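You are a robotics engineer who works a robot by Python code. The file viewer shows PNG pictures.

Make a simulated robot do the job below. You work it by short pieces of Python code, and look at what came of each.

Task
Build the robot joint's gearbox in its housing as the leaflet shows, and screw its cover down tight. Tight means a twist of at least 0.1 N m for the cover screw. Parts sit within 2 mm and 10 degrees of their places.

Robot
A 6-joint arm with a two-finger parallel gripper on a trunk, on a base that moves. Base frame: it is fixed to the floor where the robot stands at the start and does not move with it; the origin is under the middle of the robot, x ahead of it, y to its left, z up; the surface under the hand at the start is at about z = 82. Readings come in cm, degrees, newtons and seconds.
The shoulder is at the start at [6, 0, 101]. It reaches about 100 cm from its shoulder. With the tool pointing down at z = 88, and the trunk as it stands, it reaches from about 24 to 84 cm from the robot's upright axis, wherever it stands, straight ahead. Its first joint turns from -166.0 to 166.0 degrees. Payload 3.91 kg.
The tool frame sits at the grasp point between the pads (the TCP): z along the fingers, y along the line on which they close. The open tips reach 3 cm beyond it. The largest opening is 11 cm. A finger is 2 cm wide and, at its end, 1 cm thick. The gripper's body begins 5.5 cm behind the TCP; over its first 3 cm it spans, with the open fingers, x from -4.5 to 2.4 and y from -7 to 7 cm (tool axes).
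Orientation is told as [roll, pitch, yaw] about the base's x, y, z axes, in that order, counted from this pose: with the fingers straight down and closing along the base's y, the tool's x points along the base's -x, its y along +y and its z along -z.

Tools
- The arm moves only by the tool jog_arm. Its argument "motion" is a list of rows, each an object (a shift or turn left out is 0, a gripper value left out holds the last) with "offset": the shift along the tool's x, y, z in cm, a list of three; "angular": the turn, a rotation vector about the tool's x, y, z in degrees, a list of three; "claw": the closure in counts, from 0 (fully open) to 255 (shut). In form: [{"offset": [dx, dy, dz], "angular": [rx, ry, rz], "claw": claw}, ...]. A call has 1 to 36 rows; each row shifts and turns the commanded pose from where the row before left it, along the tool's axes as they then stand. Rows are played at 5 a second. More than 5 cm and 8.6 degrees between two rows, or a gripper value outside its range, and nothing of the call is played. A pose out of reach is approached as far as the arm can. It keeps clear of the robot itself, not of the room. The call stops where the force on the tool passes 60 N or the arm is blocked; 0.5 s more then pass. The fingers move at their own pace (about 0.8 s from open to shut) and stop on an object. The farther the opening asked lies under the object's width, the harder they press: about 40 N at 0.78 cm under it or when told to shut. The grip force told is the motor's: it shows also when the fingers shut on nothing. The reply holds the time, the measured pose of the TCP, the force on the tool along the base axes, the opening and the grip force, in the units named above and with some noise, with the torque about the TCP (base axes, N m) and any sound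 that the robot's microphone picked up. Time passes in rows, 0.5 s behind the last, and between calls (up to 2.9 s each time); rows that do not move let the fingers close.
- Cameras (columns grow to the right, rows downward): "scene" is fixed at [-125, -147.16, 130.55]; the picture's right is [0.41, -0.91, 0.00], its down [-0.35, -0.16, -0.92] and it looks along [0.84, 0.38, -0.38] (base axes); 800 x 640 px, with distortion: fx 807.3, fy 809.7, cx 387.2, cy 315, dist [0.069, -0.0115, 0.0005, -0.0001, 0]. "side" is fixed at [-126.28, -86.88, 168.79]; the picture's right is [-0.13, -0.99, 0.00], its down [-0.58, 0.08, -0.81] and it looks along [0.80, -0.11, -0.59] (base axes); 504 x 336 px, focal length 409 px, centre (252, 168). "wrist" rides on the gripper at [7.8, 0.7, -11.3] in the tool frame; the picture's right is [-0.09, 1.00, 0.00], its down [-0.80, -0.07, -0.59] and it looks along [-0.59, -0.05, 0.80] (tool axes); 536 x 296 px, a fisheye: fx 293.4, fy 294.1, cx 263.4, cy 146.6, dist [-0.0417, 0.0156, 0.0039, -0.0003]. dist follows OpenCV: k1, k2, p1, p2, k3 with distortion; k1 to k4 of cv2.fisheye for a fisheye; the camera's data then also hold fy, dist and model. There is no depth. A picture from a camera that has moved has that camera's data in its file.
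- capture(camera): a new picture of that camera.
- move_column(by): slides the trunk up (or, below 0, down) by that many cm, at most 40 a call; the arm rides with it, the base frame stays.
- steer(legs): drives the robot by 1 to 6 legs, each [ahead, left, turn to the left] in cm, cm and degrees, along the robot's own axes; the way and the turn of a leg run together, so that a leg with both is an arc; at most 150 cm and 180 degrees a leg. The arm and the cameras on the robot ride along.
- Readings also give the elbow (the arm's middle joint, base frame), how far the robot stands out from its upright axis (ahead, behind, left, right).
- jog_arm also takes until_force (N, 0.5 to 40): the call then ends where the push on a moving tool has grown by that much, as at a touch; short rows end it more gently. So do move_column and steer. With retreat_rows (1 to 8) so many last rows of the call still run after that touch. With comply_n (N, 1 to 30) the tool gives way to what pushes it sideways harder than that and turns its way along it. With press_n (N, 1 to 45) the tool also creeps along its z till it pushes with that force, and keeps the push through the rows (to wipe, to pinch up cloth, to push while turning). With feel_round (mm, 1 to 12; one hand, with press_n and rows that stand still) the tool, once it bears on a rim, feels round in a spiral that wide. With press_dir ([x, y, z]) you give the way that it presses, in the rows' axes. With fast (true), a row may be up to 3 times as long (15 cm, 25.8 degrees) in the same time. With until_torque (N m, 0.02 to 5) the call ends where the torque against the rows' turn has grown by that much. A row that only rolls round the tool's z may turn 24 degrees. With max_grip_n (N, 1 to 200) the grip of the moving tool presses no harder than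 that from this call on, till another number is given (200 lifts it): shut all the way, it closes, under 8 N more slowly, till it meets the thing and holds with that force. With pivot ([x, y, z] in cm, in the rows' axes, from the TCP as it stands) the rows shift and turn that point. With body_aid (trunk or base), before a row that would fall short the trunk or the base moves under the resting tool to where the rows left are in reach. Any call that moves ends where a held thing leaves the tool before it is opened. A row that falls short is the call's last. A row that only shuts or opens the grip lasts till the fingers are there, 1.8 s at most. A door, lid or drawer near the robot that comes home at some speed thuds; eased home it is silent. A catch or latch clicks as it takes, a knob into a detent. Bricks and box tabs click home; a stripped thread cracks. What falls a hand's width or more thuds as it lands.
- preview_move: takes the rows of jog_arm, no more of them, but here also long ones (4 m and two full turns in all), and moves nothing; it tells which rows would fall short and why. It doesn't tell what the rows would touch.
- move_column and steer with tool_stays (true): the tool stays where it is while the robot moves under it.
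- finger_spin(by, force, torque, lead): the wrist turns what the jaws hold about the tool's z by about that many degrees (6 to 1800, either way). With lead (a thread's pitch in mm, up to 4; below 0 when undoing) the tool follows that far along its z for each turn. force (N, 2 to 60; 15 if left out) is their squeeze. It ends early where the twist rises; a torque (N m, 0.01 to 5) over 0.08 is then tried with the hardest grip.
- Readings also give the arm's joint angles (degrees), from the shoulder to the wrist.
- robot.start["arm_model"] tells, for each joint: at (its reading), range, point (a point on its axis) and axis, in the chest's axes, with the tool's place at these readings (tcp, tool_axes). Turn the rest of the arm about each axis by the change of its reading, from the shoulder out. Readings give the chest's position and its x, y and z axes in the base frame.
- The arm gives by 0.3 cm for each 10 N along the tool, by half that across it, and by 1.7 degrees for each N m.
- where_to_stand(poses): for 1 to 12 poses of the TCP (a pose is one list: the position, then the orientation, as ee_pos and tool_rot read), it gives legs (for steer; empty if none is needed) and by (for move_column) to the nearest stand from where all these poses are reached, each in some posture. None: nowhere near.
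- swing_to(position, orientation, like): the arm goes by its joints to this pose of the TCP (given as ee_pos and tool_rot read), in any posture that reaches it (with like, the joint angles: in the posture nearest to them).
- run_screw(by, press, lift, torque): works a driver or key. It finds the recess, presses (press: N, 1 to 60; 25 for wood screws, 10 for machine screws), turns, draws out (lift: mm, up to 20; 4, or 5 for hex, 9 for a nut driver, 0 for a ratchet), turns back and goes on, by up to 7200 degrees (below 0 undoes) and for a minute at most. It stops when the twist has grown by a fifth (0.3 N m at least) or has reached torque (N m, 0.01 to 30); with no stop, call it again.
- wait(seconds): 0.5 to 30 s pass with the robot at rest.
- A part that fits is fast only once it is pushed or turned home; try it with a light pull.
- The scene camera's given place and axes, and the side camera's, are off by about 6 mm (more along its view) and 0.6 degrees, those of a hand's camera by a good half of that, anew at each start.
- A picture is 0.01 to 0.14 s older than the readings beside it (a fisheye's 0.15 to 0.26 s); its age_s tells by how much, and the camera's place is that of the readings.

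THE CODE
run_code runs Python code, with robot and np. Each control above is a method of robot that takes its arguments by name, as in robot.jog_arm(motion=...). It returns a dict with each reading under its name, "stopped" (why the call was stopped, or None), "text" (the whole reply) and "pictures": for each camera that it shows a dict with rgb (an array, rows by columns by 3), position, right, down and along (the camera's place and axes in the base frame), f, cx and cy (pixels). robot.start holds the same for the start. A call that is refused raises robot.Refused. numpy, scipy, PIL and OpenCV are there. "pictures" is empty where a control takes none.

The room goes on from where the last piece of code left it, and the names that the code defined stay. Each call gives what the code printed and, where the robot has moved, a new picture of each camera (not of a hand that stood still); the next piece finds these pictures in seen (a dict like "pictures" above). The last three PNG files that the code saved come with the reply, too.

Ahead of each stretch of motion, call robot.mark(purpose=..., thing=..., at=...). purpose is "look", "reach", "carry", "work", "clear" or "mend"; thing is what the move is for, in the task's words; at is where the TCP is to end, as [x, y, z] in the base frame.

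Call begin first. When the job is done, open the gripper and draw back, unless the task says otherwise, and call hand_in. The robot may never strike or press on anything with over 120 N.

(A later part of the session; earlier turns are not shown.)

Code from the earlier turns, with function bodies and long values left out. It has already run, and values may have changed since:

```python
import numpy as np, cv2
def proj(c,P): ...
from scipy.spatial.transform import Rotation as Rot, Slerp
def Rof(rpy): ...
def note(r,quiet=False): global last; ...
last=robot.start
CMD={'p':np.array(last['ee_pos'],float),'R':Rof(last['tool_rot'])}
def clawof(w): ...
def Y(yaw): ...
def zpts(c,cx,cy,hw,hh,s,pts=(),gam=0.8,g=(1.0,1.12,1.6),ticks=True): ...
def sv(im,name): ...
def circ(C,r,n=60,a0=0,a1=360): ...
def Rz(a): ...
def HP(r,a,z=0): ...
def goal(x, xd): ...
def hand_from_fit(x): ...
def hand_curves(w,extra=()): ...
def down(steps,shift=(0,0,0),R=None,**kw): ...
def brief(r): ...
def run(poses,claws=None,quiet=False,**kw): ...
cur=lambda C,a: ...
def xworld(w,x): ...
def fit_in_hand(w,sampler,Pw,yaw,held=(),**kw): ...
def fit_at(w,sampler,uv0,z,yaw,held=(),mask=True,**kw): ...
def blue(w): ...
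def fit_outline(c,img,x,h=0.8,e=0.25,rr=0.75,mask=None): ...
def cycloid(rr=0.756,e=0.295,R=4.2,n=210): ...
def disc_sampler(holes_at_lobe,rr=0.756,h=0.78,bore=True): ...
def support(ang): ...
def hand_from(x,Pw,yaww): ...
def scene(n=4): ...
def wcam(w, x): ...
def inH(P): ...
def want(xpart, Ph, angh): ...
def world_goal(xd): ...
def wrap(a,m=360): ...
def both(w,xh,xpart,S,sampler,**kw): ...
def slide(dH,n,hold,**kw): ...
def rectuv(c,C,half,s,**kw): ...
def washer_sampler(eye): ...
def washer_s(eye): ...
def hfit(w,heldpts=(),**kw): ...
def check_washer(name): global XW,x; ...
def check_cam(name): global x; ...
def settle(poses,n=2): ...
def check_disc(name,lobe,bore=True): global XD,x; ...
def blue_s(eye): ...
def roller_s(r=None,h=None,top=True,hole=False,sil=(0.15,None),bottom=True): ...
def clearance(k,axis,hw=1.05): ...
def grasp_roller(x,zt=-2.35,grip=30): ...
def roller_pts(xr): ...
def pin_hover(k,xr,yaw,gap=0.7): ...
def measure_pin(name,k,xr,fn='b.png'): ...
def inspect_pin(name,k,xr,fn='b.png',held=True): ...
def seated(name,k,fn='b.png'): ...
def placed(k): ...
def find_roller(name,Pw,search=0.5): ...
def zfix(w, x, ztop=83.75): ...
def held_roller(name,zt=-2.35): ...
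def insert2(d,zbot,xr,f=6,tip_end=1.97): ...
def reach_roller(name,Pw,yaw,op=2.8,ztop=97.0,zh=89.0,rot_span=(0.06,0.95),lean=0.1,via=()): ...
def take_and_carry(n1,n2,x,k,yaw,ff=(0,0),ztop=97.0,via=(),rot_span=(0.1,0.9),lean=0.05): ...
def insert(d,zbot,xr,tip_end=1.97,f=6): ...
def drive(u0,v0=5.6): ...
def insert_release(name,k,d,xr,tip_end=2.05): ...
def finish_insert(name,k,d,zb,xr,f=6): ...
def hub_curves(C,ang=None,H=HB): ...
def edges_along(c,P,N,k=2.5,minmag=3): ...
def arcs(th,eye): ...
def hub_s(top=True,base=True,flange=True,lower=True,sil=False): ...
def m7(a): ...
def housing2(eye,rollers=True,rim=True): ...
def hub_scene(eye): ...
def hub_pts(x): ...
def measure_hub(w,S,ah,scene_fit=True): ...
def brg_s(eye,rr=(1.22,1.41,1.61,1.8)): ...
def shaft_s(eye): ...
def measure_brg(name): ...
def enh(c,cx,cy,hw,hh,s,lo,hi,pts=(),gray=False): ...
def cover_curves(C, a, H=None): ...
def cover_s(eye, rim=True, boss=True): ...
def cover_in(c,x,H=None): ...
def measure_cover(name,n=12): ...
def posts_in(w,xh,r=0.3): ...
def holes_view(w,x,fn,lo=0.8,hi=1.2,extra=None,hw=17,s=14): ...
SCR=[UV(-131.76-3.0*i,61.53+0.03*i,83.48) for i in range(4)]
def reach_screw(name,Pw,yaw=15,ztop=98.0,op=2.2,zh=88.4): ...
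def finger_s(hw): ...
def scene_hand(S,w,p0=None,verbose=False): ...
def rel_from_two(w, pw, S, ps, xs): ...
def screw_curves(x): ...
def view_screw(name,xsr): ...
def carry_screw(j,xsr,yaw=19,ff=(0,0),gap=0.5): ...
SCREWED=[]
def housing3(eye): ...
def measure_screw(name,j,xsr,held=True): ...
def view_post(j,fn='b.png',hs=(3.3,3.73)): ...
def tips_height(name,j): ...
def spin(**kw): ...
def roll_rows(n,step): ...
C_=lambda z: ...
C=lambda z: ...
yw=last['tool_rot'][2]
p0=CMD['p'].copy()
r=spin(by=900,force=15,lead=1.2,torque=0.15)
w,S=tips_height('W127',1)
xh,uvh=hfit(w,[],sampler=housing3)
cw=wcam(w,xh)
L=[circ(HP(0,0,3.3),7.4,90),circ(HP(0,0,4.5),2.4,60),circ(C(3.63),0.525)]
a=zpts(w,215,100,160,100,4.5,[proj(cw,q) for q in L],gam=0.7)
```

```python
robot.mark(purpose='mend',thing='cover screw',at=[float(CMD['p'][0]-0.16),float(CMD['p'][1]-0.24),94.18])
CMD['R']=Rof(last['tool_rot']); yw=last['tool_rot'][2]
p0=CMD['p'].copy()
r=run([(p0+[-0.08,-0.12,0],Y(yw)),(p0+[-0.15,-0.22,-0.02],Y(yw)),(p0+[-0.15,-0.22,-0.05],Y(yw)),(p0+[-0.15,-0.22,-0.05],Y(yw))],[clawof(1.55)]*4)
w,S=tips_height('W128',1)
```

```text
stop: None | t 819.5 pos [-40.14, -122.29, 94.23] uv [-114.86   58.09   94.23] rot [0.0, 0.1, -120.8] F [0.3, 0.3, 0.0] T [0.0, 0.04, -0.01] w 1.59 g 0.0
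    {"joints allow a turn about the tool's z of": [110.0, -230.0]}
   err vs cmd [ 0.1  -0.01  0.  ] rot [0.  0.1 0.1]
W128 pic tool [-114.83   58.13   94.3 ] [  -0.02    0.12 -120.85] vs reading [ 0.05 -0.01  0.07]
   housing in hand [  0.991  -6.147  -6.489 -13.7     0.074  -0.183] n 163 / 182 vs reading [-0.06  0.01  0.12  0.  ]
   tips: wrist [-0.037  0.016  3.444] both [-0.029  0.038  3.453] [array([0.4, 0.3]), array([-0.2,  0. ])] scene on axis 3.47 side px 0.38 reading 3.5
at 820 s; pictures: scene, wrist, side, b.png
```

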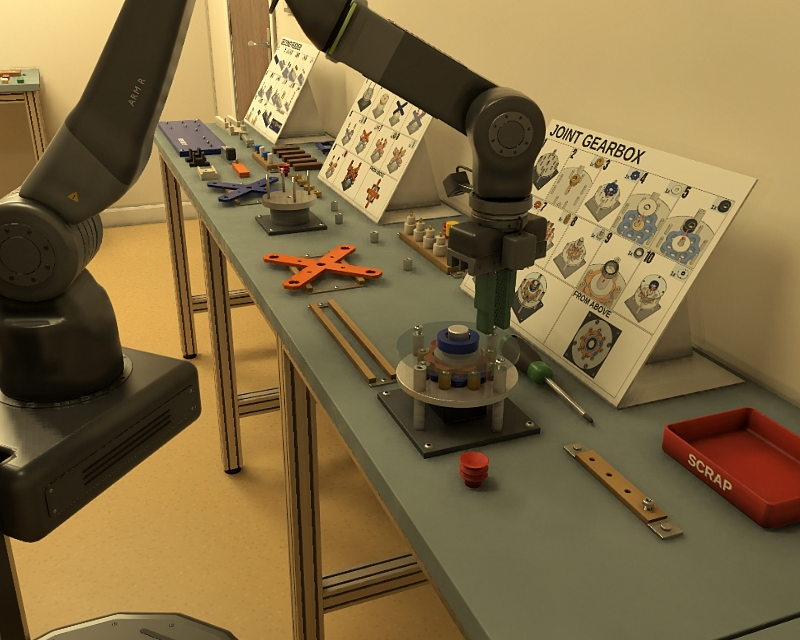

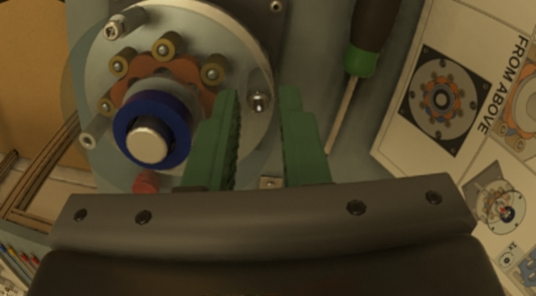

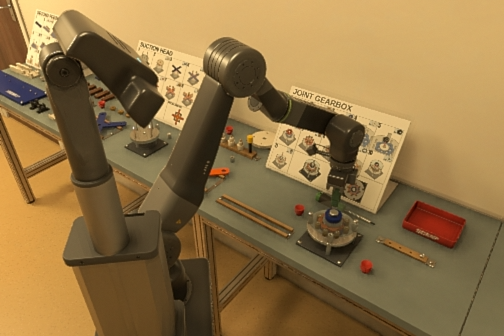

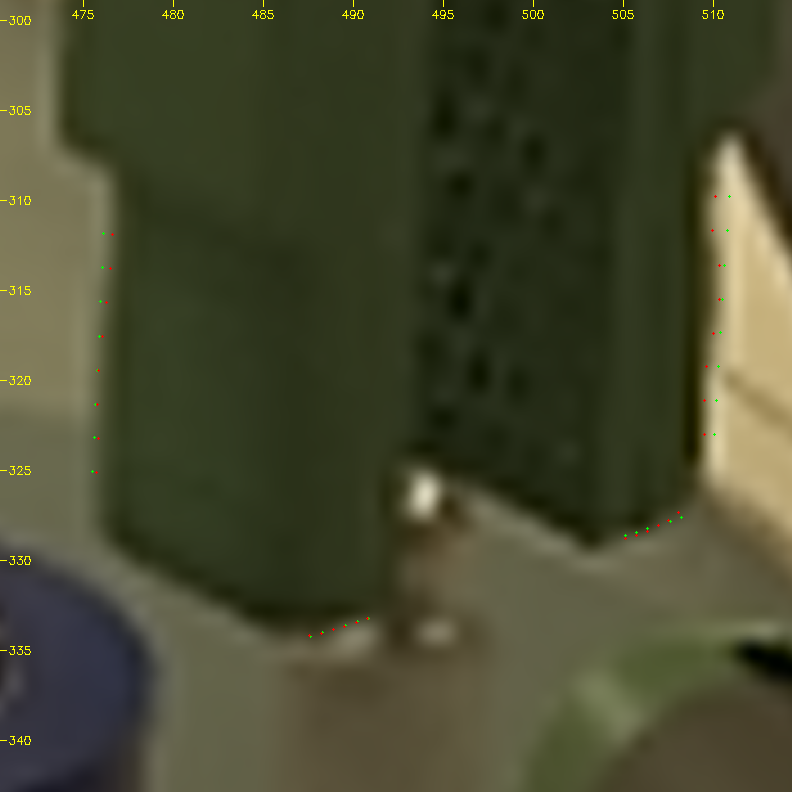

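```python
robot.mark(purpose='work',thing='cover screw',at=[float(CMD['p'][0]),float(CMD['p'][1]),94.12])
r=down([0.05,0.05,0.04],until_force=2)
r=run([(CMD['p'].copy(),CMD['R'])],[255],max_grip_n=200)
assert 0.8<r['width']<1.1
y0=r['tool_rot'][2]
r=note(robot.jog_arm(motion=roll_rows(26,3.0),until_torque=0.15)); print(r['tool_rot'][2]-y0)
CMD['p']=np.array(r['ee_pos']); CMD['R']=Y(r['tool_rot'][2])
```

```text
stop: None | t 820.3 pos [-40.18, -122.28, 94.08] uv [-114.88   58.05   94.08] rot [0.0, 0.1, -120.8] F [0.0, 0.7, 1.1] T [0.02, 0.02, -0.01] w 1.59 g 0.1
    {"joints allow a turn about the tool's z of": [110.0, -230.0]}
   err vs cmd [ 0.06  0.   -0.01] rot [0.  0.1 0.1]
stop: None | t 821.1 pos [-40.19, -122.27, 94.1] uv [-114.88   58.04   94.1 ] rot [0.5, 0.0, -120.6] F [0.2, 0.4, 1.8] T [-0.01, -0.03, 0.06] w 0.92 g 39.6
    {'mean force': [0.67, 0.04, 1.68], "joints allow a turn about the tool's z of": [110.0, -230.0]}
   err vs cmd [0.05 0.01 0.01] rot [0.5 0.  0.3]
stop: stopped in row 19: the torque grew by the amount asked; the commanded pose is now the measured one | t 827.2 pos [-40.18, -122.37, 94.06] uv [-114.94   58.12   94.06] rot [0.0, 0.0, -171.7] F [0.9, -1.5, -0.4] T [0.08, 0.02, 0.01] w 0.92 g 39.9
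-51.099999999999994
at 827 s; pictures: scene, wrist, side
```

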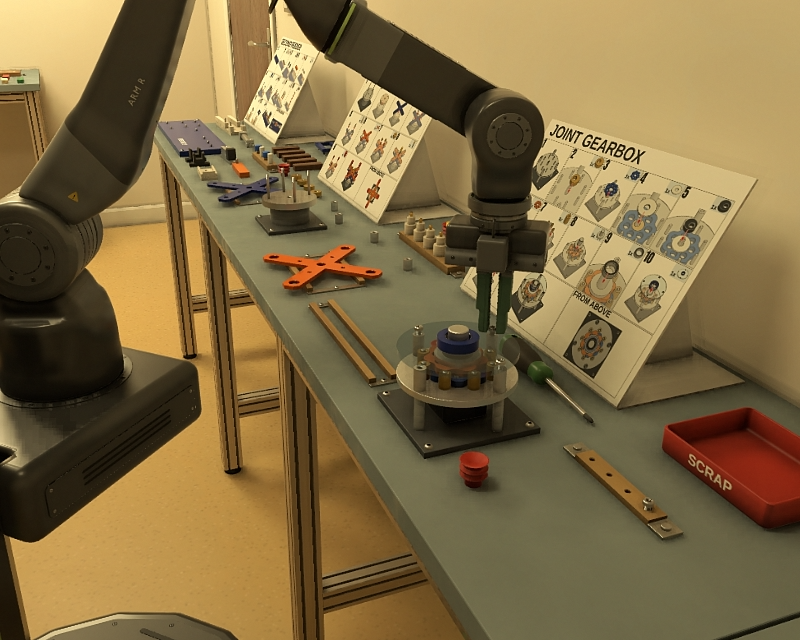

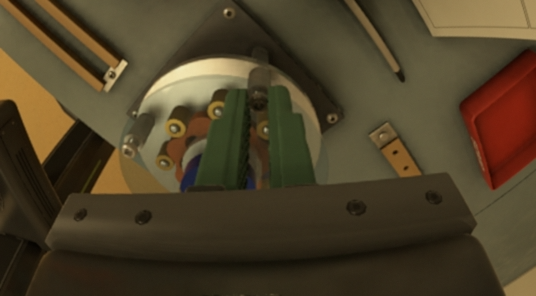

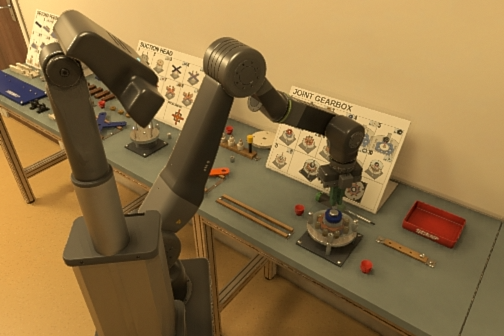

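```python
y0=r['tool_rot'][2]
r=note(robot.jog_arm(motion=roll_rows(7,3.0),until_torque=0.14)); print((r['tool_rot'][2]-y0+180)%360-180)
CMD['p']=np.array(r['ee_pos']); CMD['R']=Y(r['tool_rot'][2])
```

```text
stop: stopped in row 4: the torque grew by the amount asked; the commanded pose is now the measured one | t 828.8 pos [-40.23, -122.36, 94.05] uv [-114.97   58.07   94.05] rot [0.1, 0.3, -179.6] F [1.0, 0.1, 0.2] T [0.05, -0.04, -0.02] w 0.93 g 40.1
-7.900000000000006
at 829 s; pictures: scene, wrist, side
```

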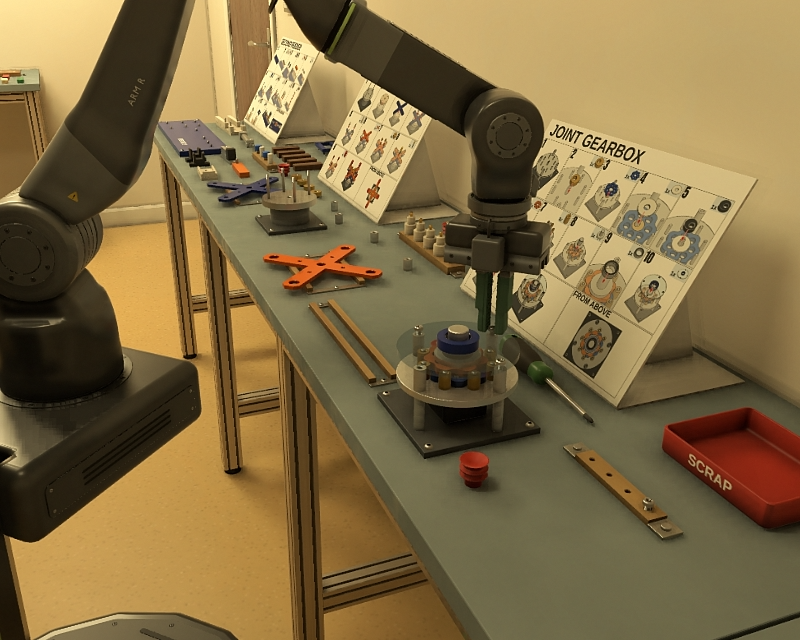

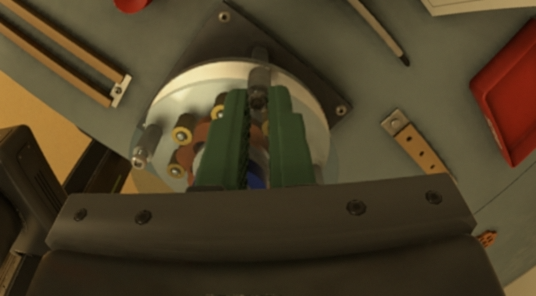

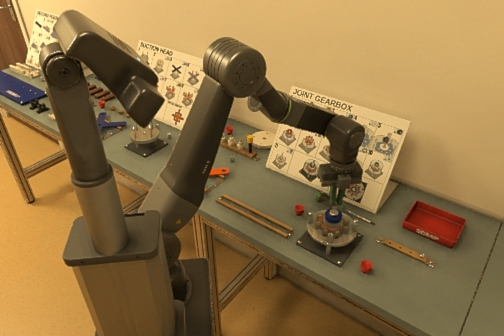

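```python
SCREWED.append(1)
CMD['R']=Rof([0.05,0.15,r['tool_rot'][2]])
robot.mark(purpose='clear',thing='cover screw',at=[float(CMD['p'][0]),float(CMD['p'][1]),96.8])
run([(CMD['p']+[0,0,0.03],CMD['R'])],[clawof(1.7)])
P3=SCR[3]+np.array([0.13,0.08,0])
rv=Rot.from_matrix(CMD['R'].T@Y(-3)).as_rotvec(degrees=True); print(rv); assert rv[2]<0
w=reach_screw('W129',P3,yaw=-3,ztop=98.2)
S=scene(12)
xs,uv,E=scene_hand(S,w)
ps0=proj(S,SCR[3]); print(ps0, xs)
a=zpts(w,260,88,24,24,15,[],gam=0.65)
b=zpts(S,ps0[0],ps0[1],18,18,20,[proj(S,circ(SCR[3],0.525))],g=(1,1,1),gam=0.65)
sv(np.hstack([a,b]),'a.png')
S=view_post(1,'b.png')
```

```text
stop: None | t 829.5 pos [-40.37, -122.36, 94.13] uv [-115.07   57.98   94.13] rot [0.0, 0.3, -179.6] F [0.2, 0.0, -0.1] T [0.06, 0.0, 0.0] w 1.66 g 0.0
    {"joints allow a turn about the tool's z of": [50.0, -280.0]}
   err vs cmd [-0.14  0.    0.05] rot [-0.05  0.15 -0.  ]
[   0.233    0.07  -176.6  ]
stop: None | t 835.6 pos [-55.84, -142.99, 88.45] uv [-140.59   61.62   88.45] rot [-0.2, 0.0, -2.8] F [-0.6, 0.3, -0.3] T [-0.02, 0.05, -0.02] w 2.15 g 0.2
    {'mean force': [0.07, 0.16, -0.3], "joints allow a turn about the tool's z of": [250.0, -90.0]}
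   err vs cmd [-0.01  0.03  0.05] rot [-0.2  0.   0.2]
W129 pic tool [-140.56   61.57   88.62] [-0.23 -0.09 -2.9 ] vs reading [-0.02  0.06  0.17]
[648.16  500.192] [ -56.09  -143.05    88.536   -2.895   -0.004    0.   ]
at 836 s; pictures: scene, wrist, side, a.png, b.png
```

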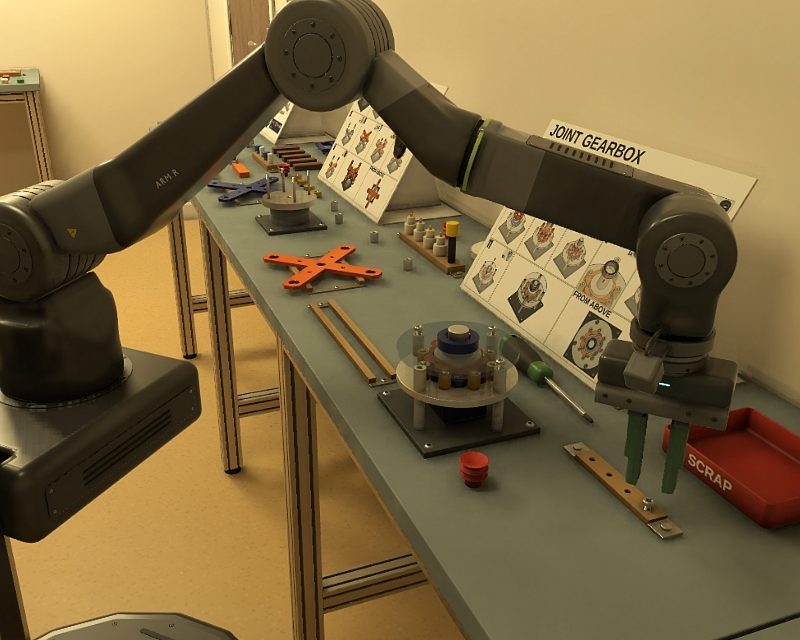

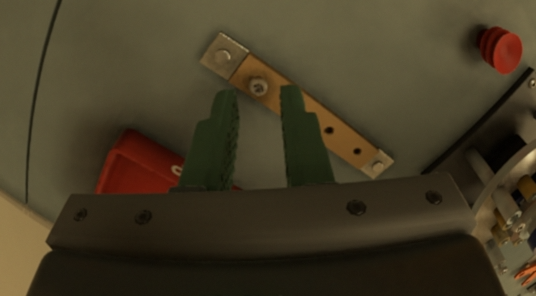

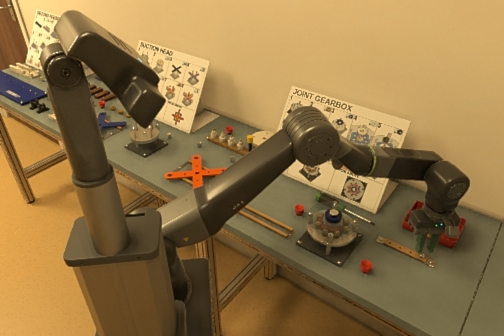

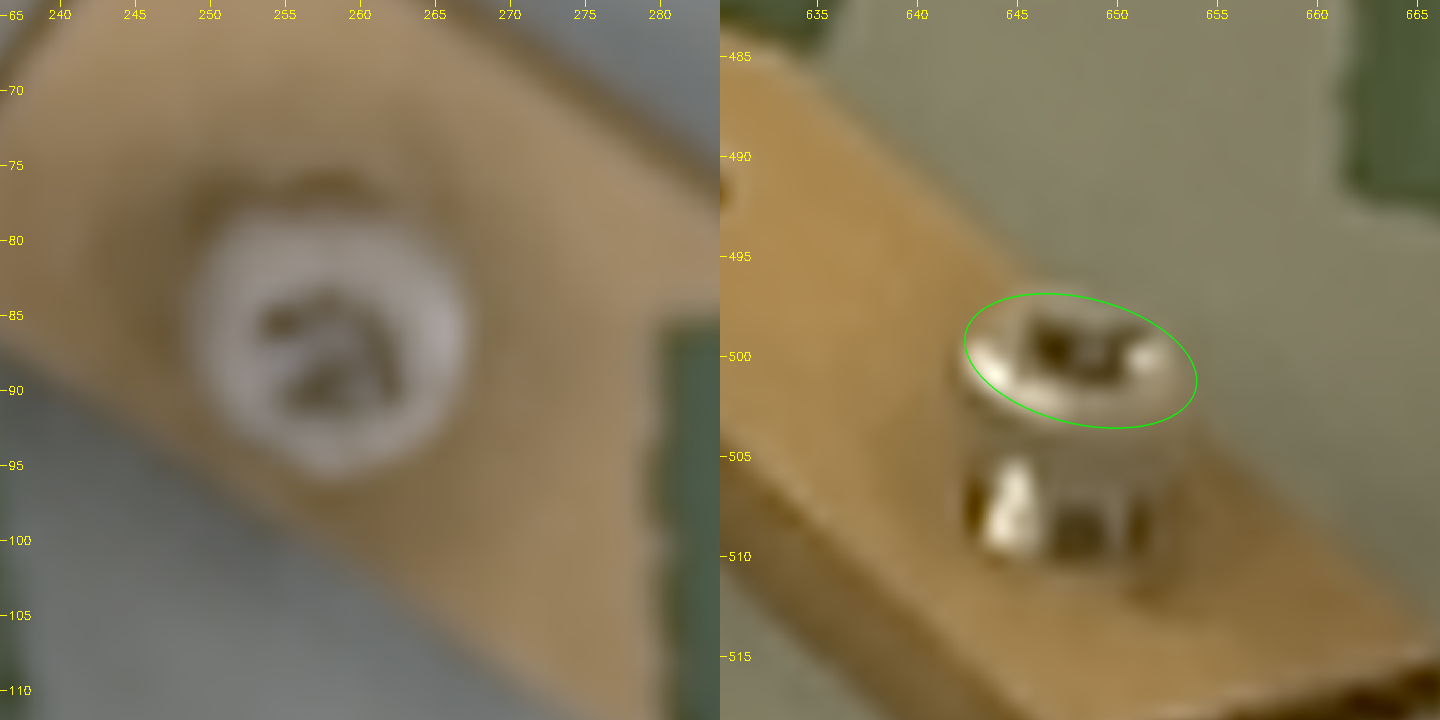

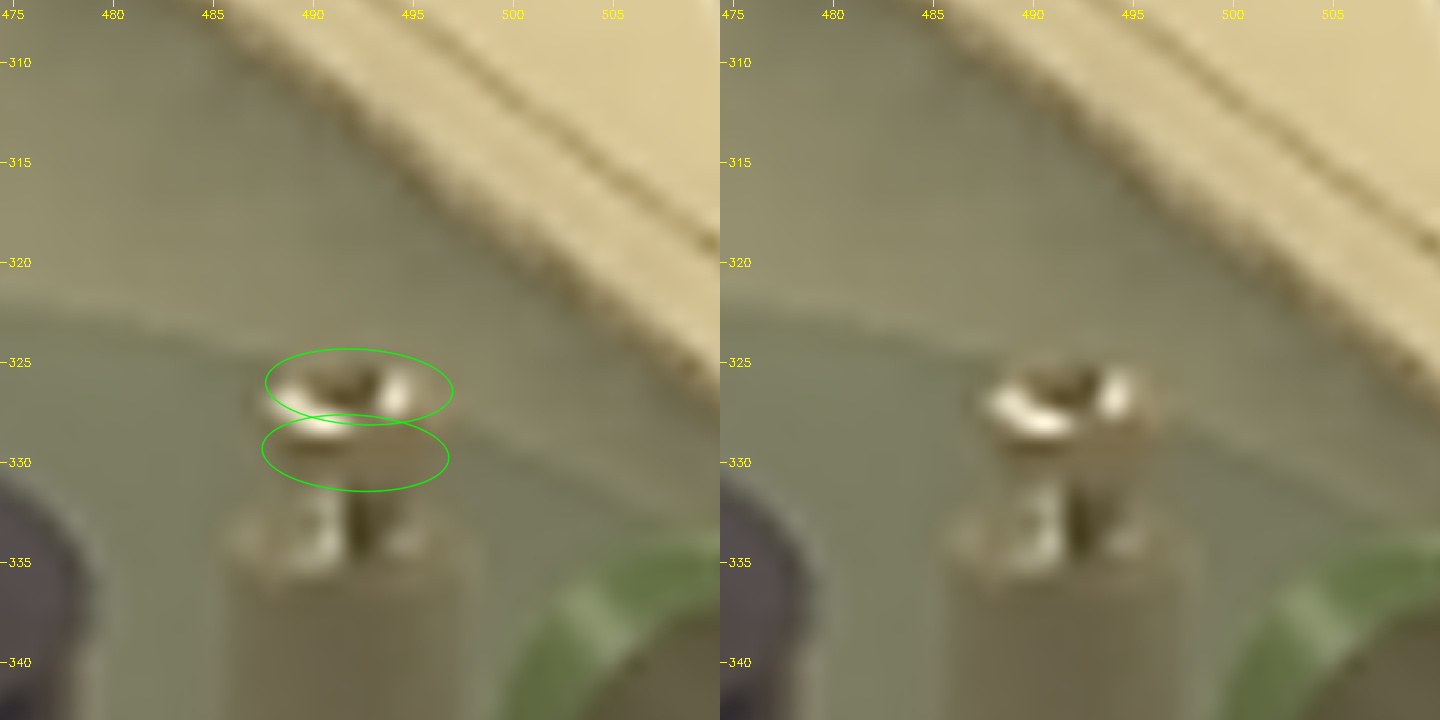

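```python
(xsr,e),Hs=rel_from_two(w,(258.0,87.2),S,(648.0,500.3),xs); print(xsr,e, 83.47-last['ee_pos'][2])
assert abs(xsr[2]+5.0)<0.2 and np.abs(xsr[:2]).max()<0.4
x=xsr.copy(); x[0]-=0.06
grasp_roller(x,zt=-2.75,grip=20)
w,S,Hs=view_screw('W130',[0,0,-2.73])
```

```text
[ 0.042 -0.05  -5.004] [array([ 0.1, -0. ]), array([ 0.1, -0. ])] -4.980000000000004
stop: None | t 837.6 pos [-55.89, -143.07, 86.33] uv [-140.69   61.65   86.33] rot [0.0, -0.1, -2.9] F [0.0, -0.9, 1.4] T [0.01, 0.03, 0.01] w 0.98 g 22.8
    {'mean force': [-0.02, -0.66, 1.69], "joints allow a turn about the tool's z of": [250.0, -90.0]}
   err vs cmd [-0.04  0.    0.18] rot [ 0.  -0.1  0.1]
W130 pic tool [-140.68   61.64   86.27] [-0.17 -0.14 -2.79] vs reading [ 0.    0.   -0.06]
at 838 s; pictures: scene, wrist, side, a.png
```

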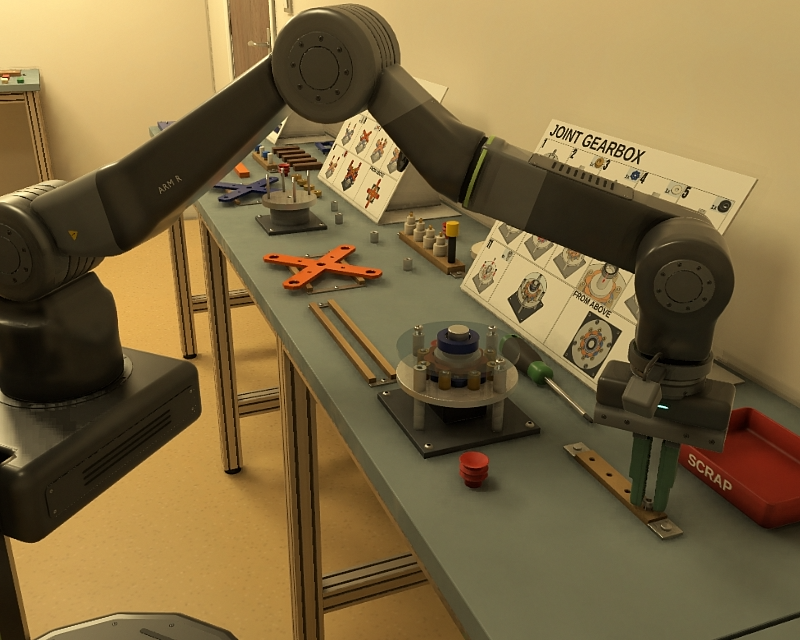

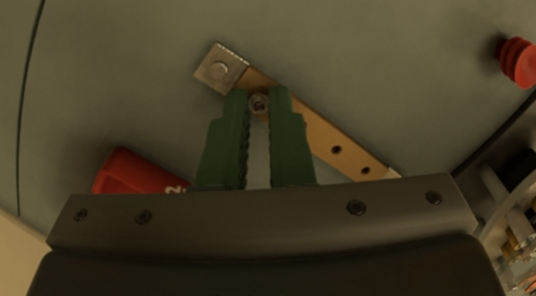

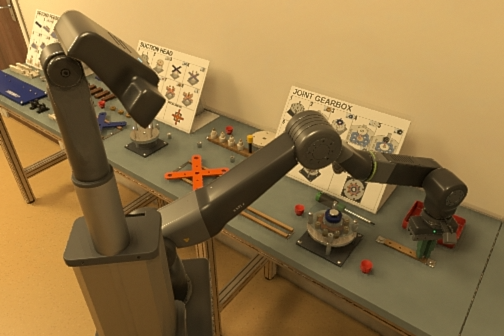

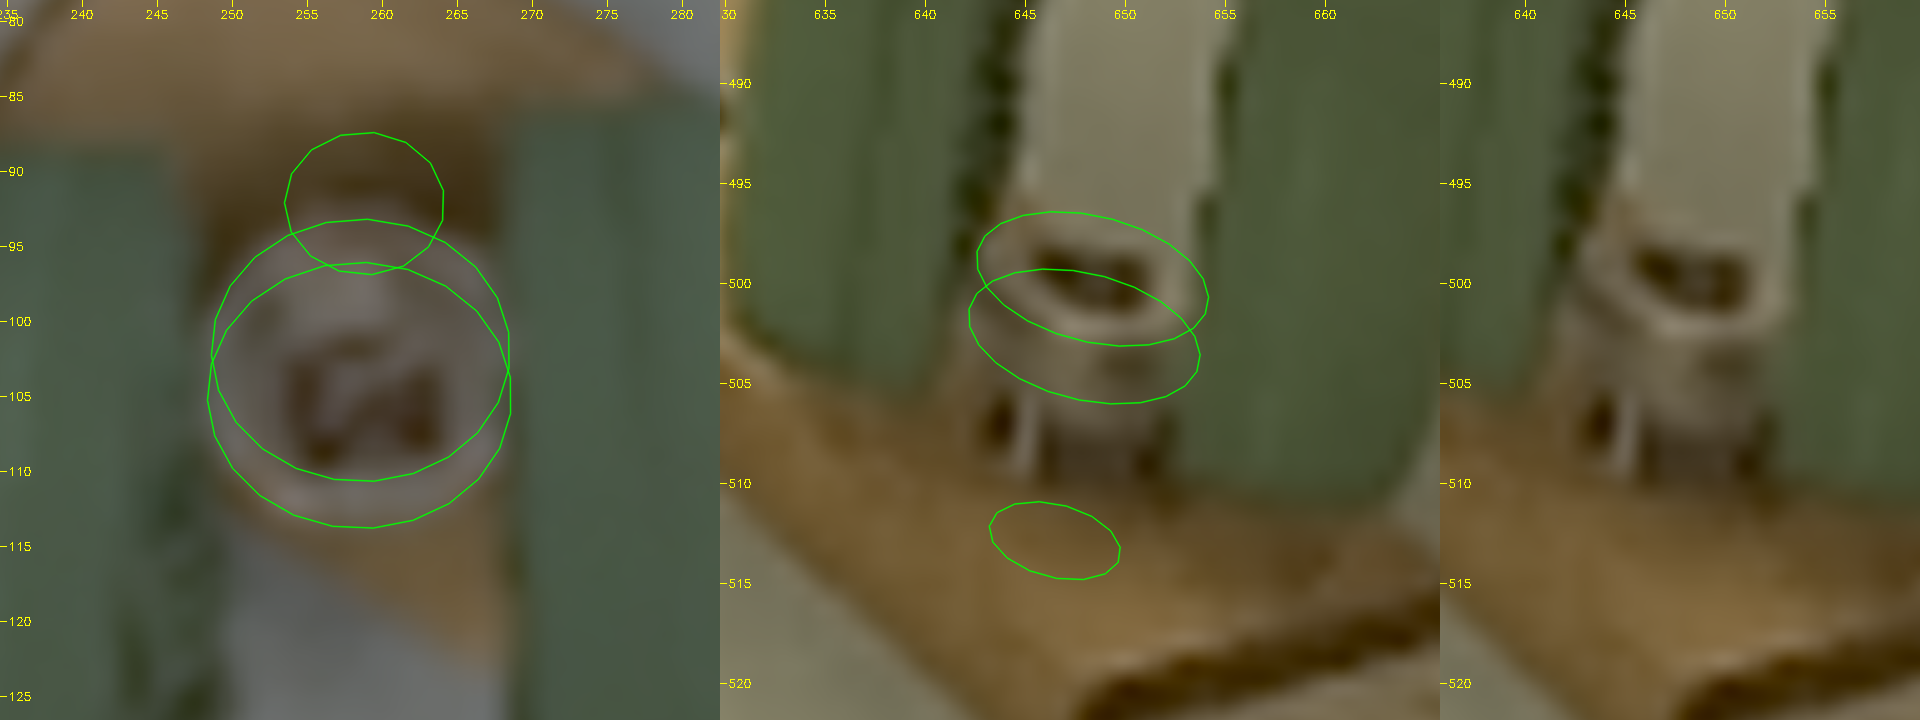

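```python
xsr=np.array([0.0,0,-2.77])
carry_screw(3,xsr,yaw=21,ff=(-0.05,0),gap=0.4)
w,S,xh,d=measure_screw('W131',3,xsr)
```

```text
stop: None | t 841.7 pos [-51.73, -117.53, 95.63] uv [-119.68   46.53   95.63] rot [-0.2, -0.3, 21.0] F [0.2, 0.7, -0.1] T [0.02, -0.03, 0.0] w 0.96 g 21.8
    {'mean force': [-0.23, 0.14, -0.36], "joints allow a turn about the tool's z of": [260.0, -70.0]}
   err vs cmd [-0.1   0.14 -0.04] rot [-0.2 -0.3  0. ]
W131 pic tool [-119.77   46.57   95.74] [-0.2  -0.4  21.05] vs reading [-0.03 -0.09  0.11]
   housing in hand [   4.625   -4.315   -8.019 -155.515    0.261    0.553] n 124 / 141 vs reading [0.09 0.01 0.07 0.09]
   screw tip minus post [ 0.073 -0.146  3.674] | tips: wrist [ 0.082 -0.156  4.914] both [ 0.114 -0.207  5.001] [array([ 0.5, -0.1]), array([ 0.2, -0.1])] tilt [0.26 0.55]
at 842 s; pictures: scene, wrist, side, a.png, b.png
```

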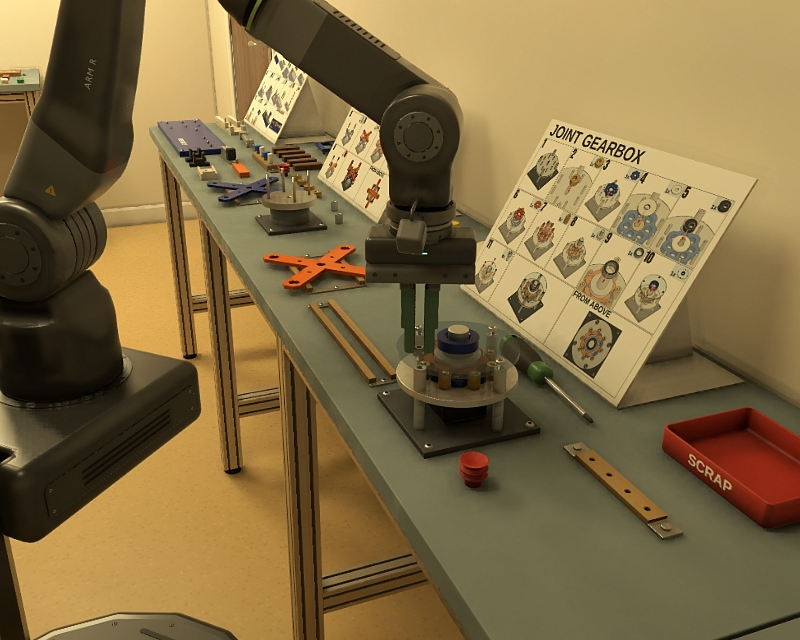

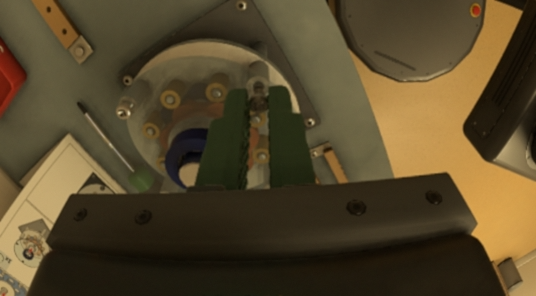

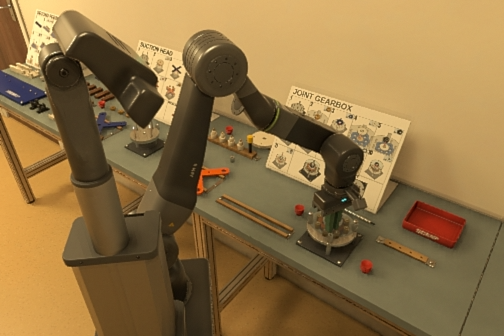

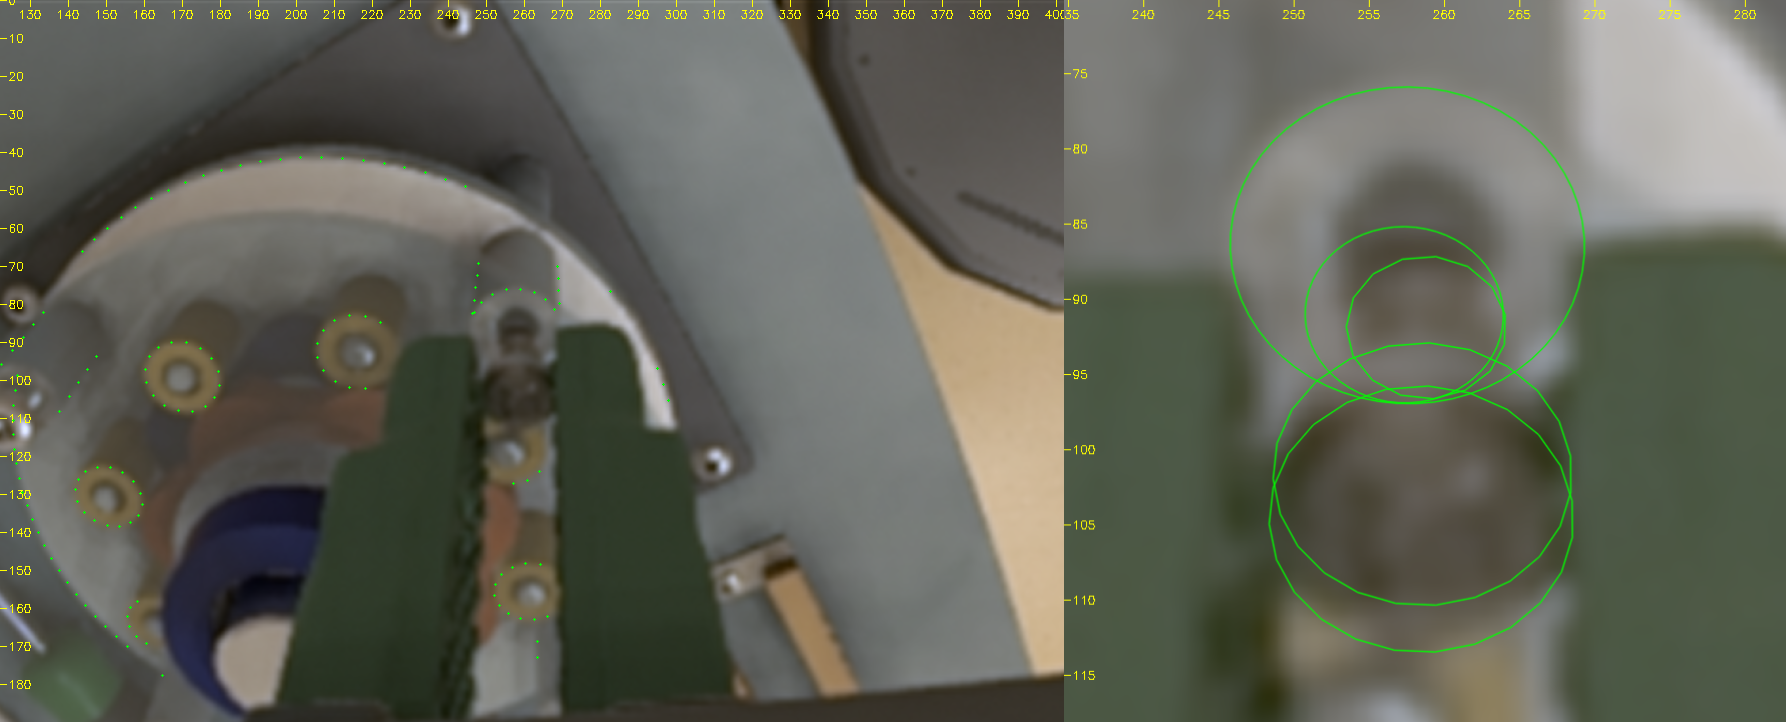

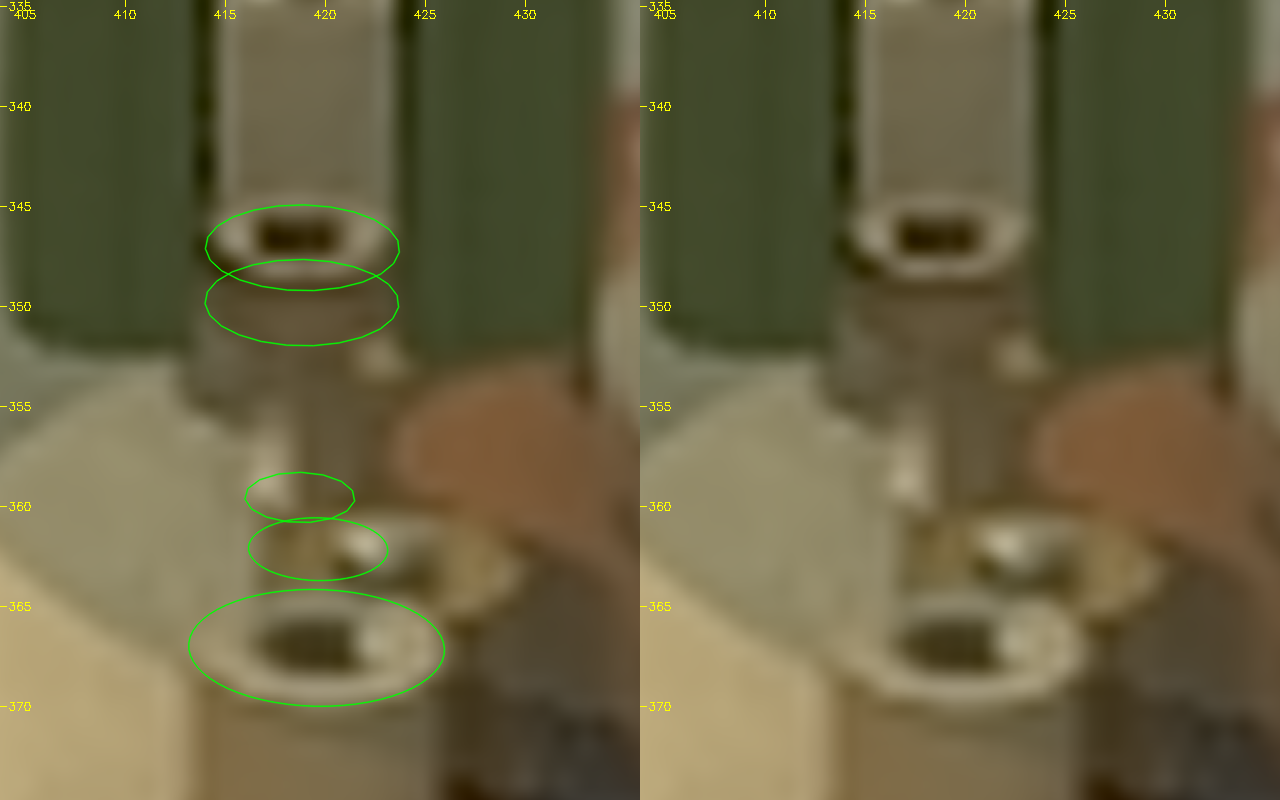

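```python
sh=-(Rz(21)@np.array([-0.15,0.08,0]))*0.85
down([0.1,0.1,0,0],sh,until_force=3)
w,S,xh,d=measure_screw('W132',3,xsr)
```

```text
stop: None | t 842.7 pos [-51.53, -117.61, 95.5] uv [-119.6    46.73   95.5 ] rot [-0.1, -0.3, 21.0] F [-0.1, 0.3, -0.1] T [0.02, -0.01, 0.04] w 0.96 g 21.8
    {'mean force': [0.2, 0.15, 0.27], "joints allow a turn about the tool's z of": [260.0, -70.0]}
   err vs cmd [-0.05  0.08  0.03] rot [-0.1 -0.3  0. ]
W132 pic tool [-119.58   46.84   95.53] [-0.08 -0.34 21.03] vs reading [ 0.09 -0.07  0.03]
   housing in hand [   4.499   -4.223   -7.767 -155.396    0.157    0.558] n 120 / 142 vs reading [ 0.24 -0.05  0.1   0.19]
   screw tip minus post [-0.014 -0.007  3.431] | tips: wrist [-0.004 -0.015  4.671] both [ 0.036 -0.07   4.774] [array([ 0.5, -0.1]), array([ 0.2, -0.1])] tilt [0.16 0.56]
at 843 s; pictures: scene, wrist, side, a.png, b.png
```

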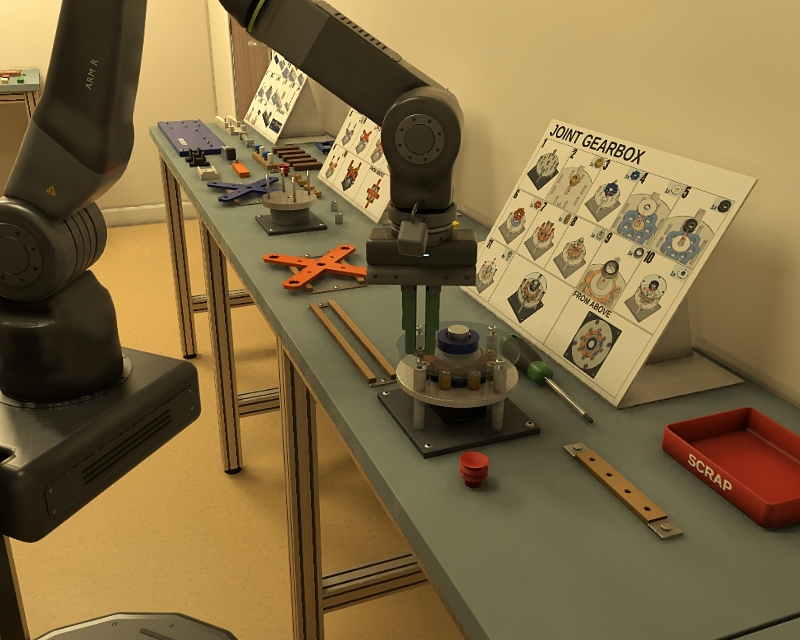

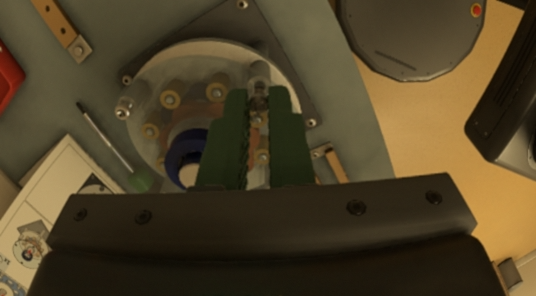

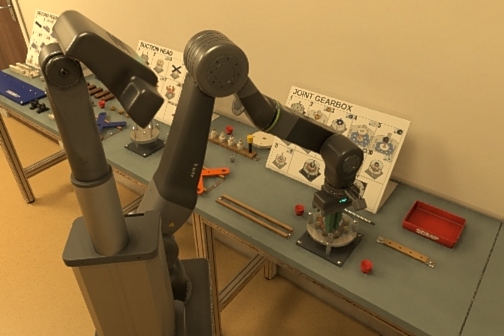

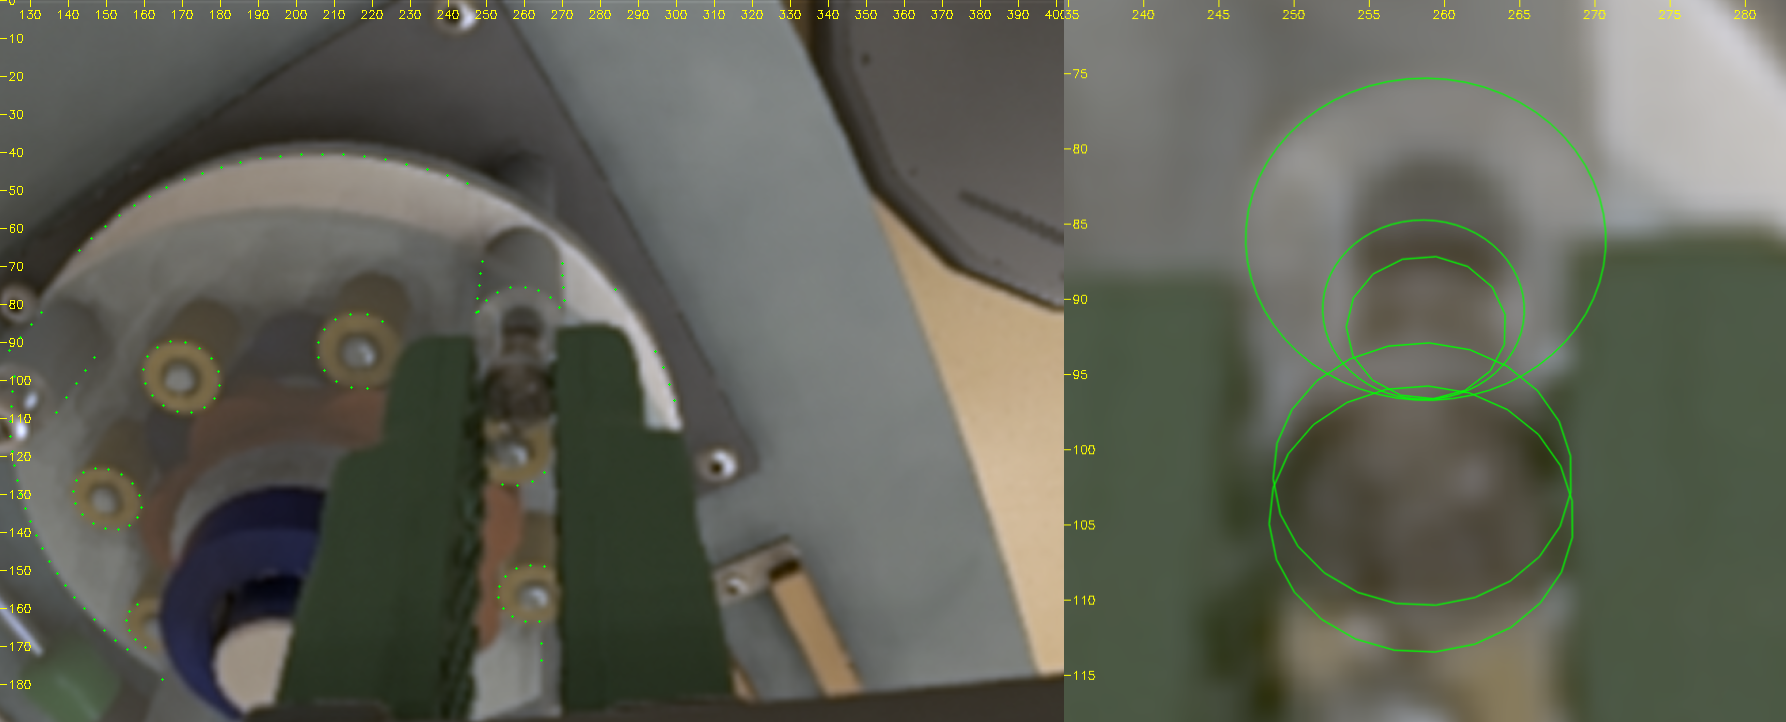

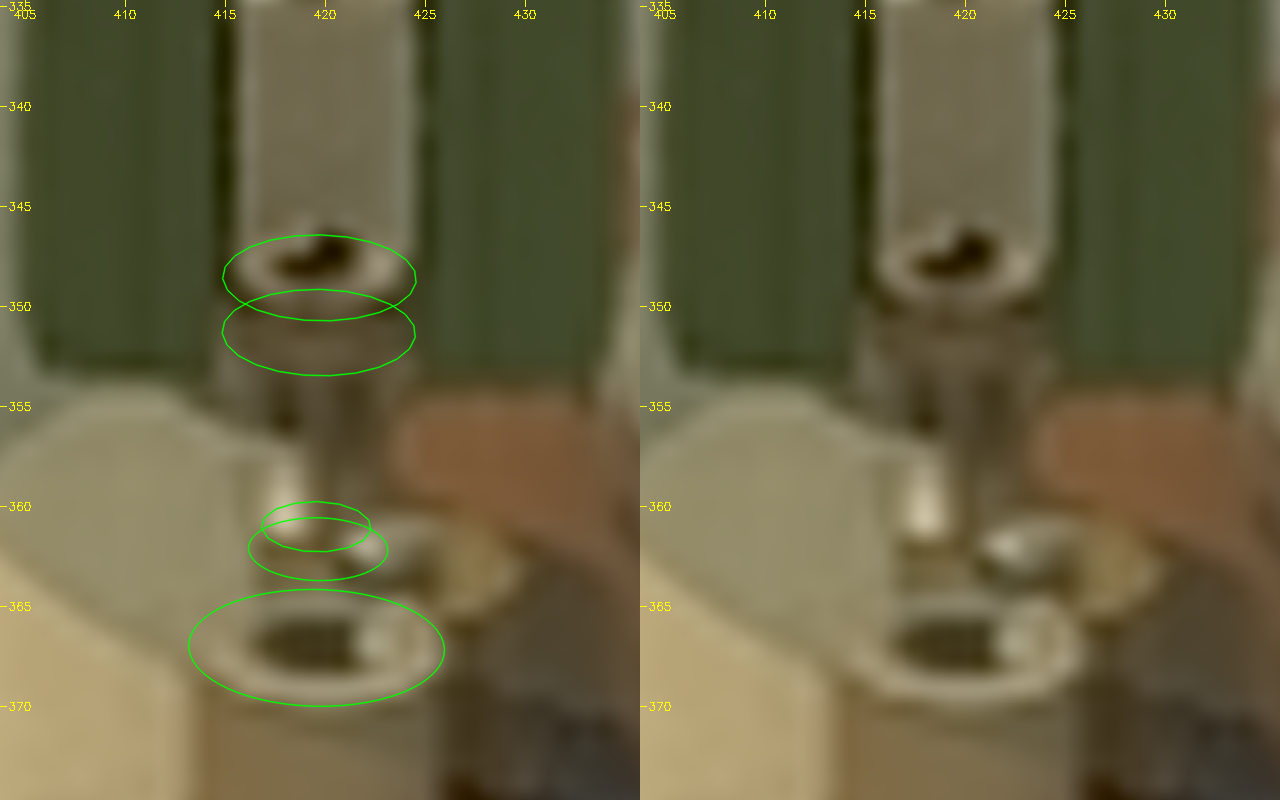

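```python
sh=Rz(21)@np.array([0.04,0.0,0])
r=down([0.08,0.1,0.12,0.15,0.15,0.12,0.1,0.08,0.08,0.08,0.08],sh,until_force=3)
w,S,xh,d=measure_screw('W133',3,xsr)
```

```text
stop: stopped in row 8: the force on the tool changed by as much as was asked; the commanded pose now lies on the row's line, as far along as the tool got | t 844.9 pos [-51.53, -117.55, 94.62] uv [-119.56   46.68   94.62] rot [-0.1, -0.3, 21.0] F [-1.8, -1.4, -0.8] T [-0.04, 0.06, 0.0] w 0.93 g 20.8
    {"joints allow a turn about the tool's z of": [260.0, -70.0], 'stopped in row 8': "the force on the tool changed by as much as was asked; the commanded pose now lies on the row's line, as far along as the tool got"}
W133 pic tool [-119.62   46.62   94.83] [ 0.02 -0.29 20.95] vs reading [-0.09 -0.    0.21]
   housing in hand [   4.456   -4.21    -7.032 -155.459    0.285    0.408] n 115 / 126 vs reading [0.05 0.15 0.13 0.04]
   screw tip minus post [-0.056  0.027  2.699] | tips: wrist [-0.051  0.018  3.939] both [-0.005 -0.032  4.051] [array([ 0.4, -0.1]), array([ 0.2, -0.1])] tilt [0.29 0.41]
at 845 s; pictures: scene, wrist, side, a.png, b.png
```

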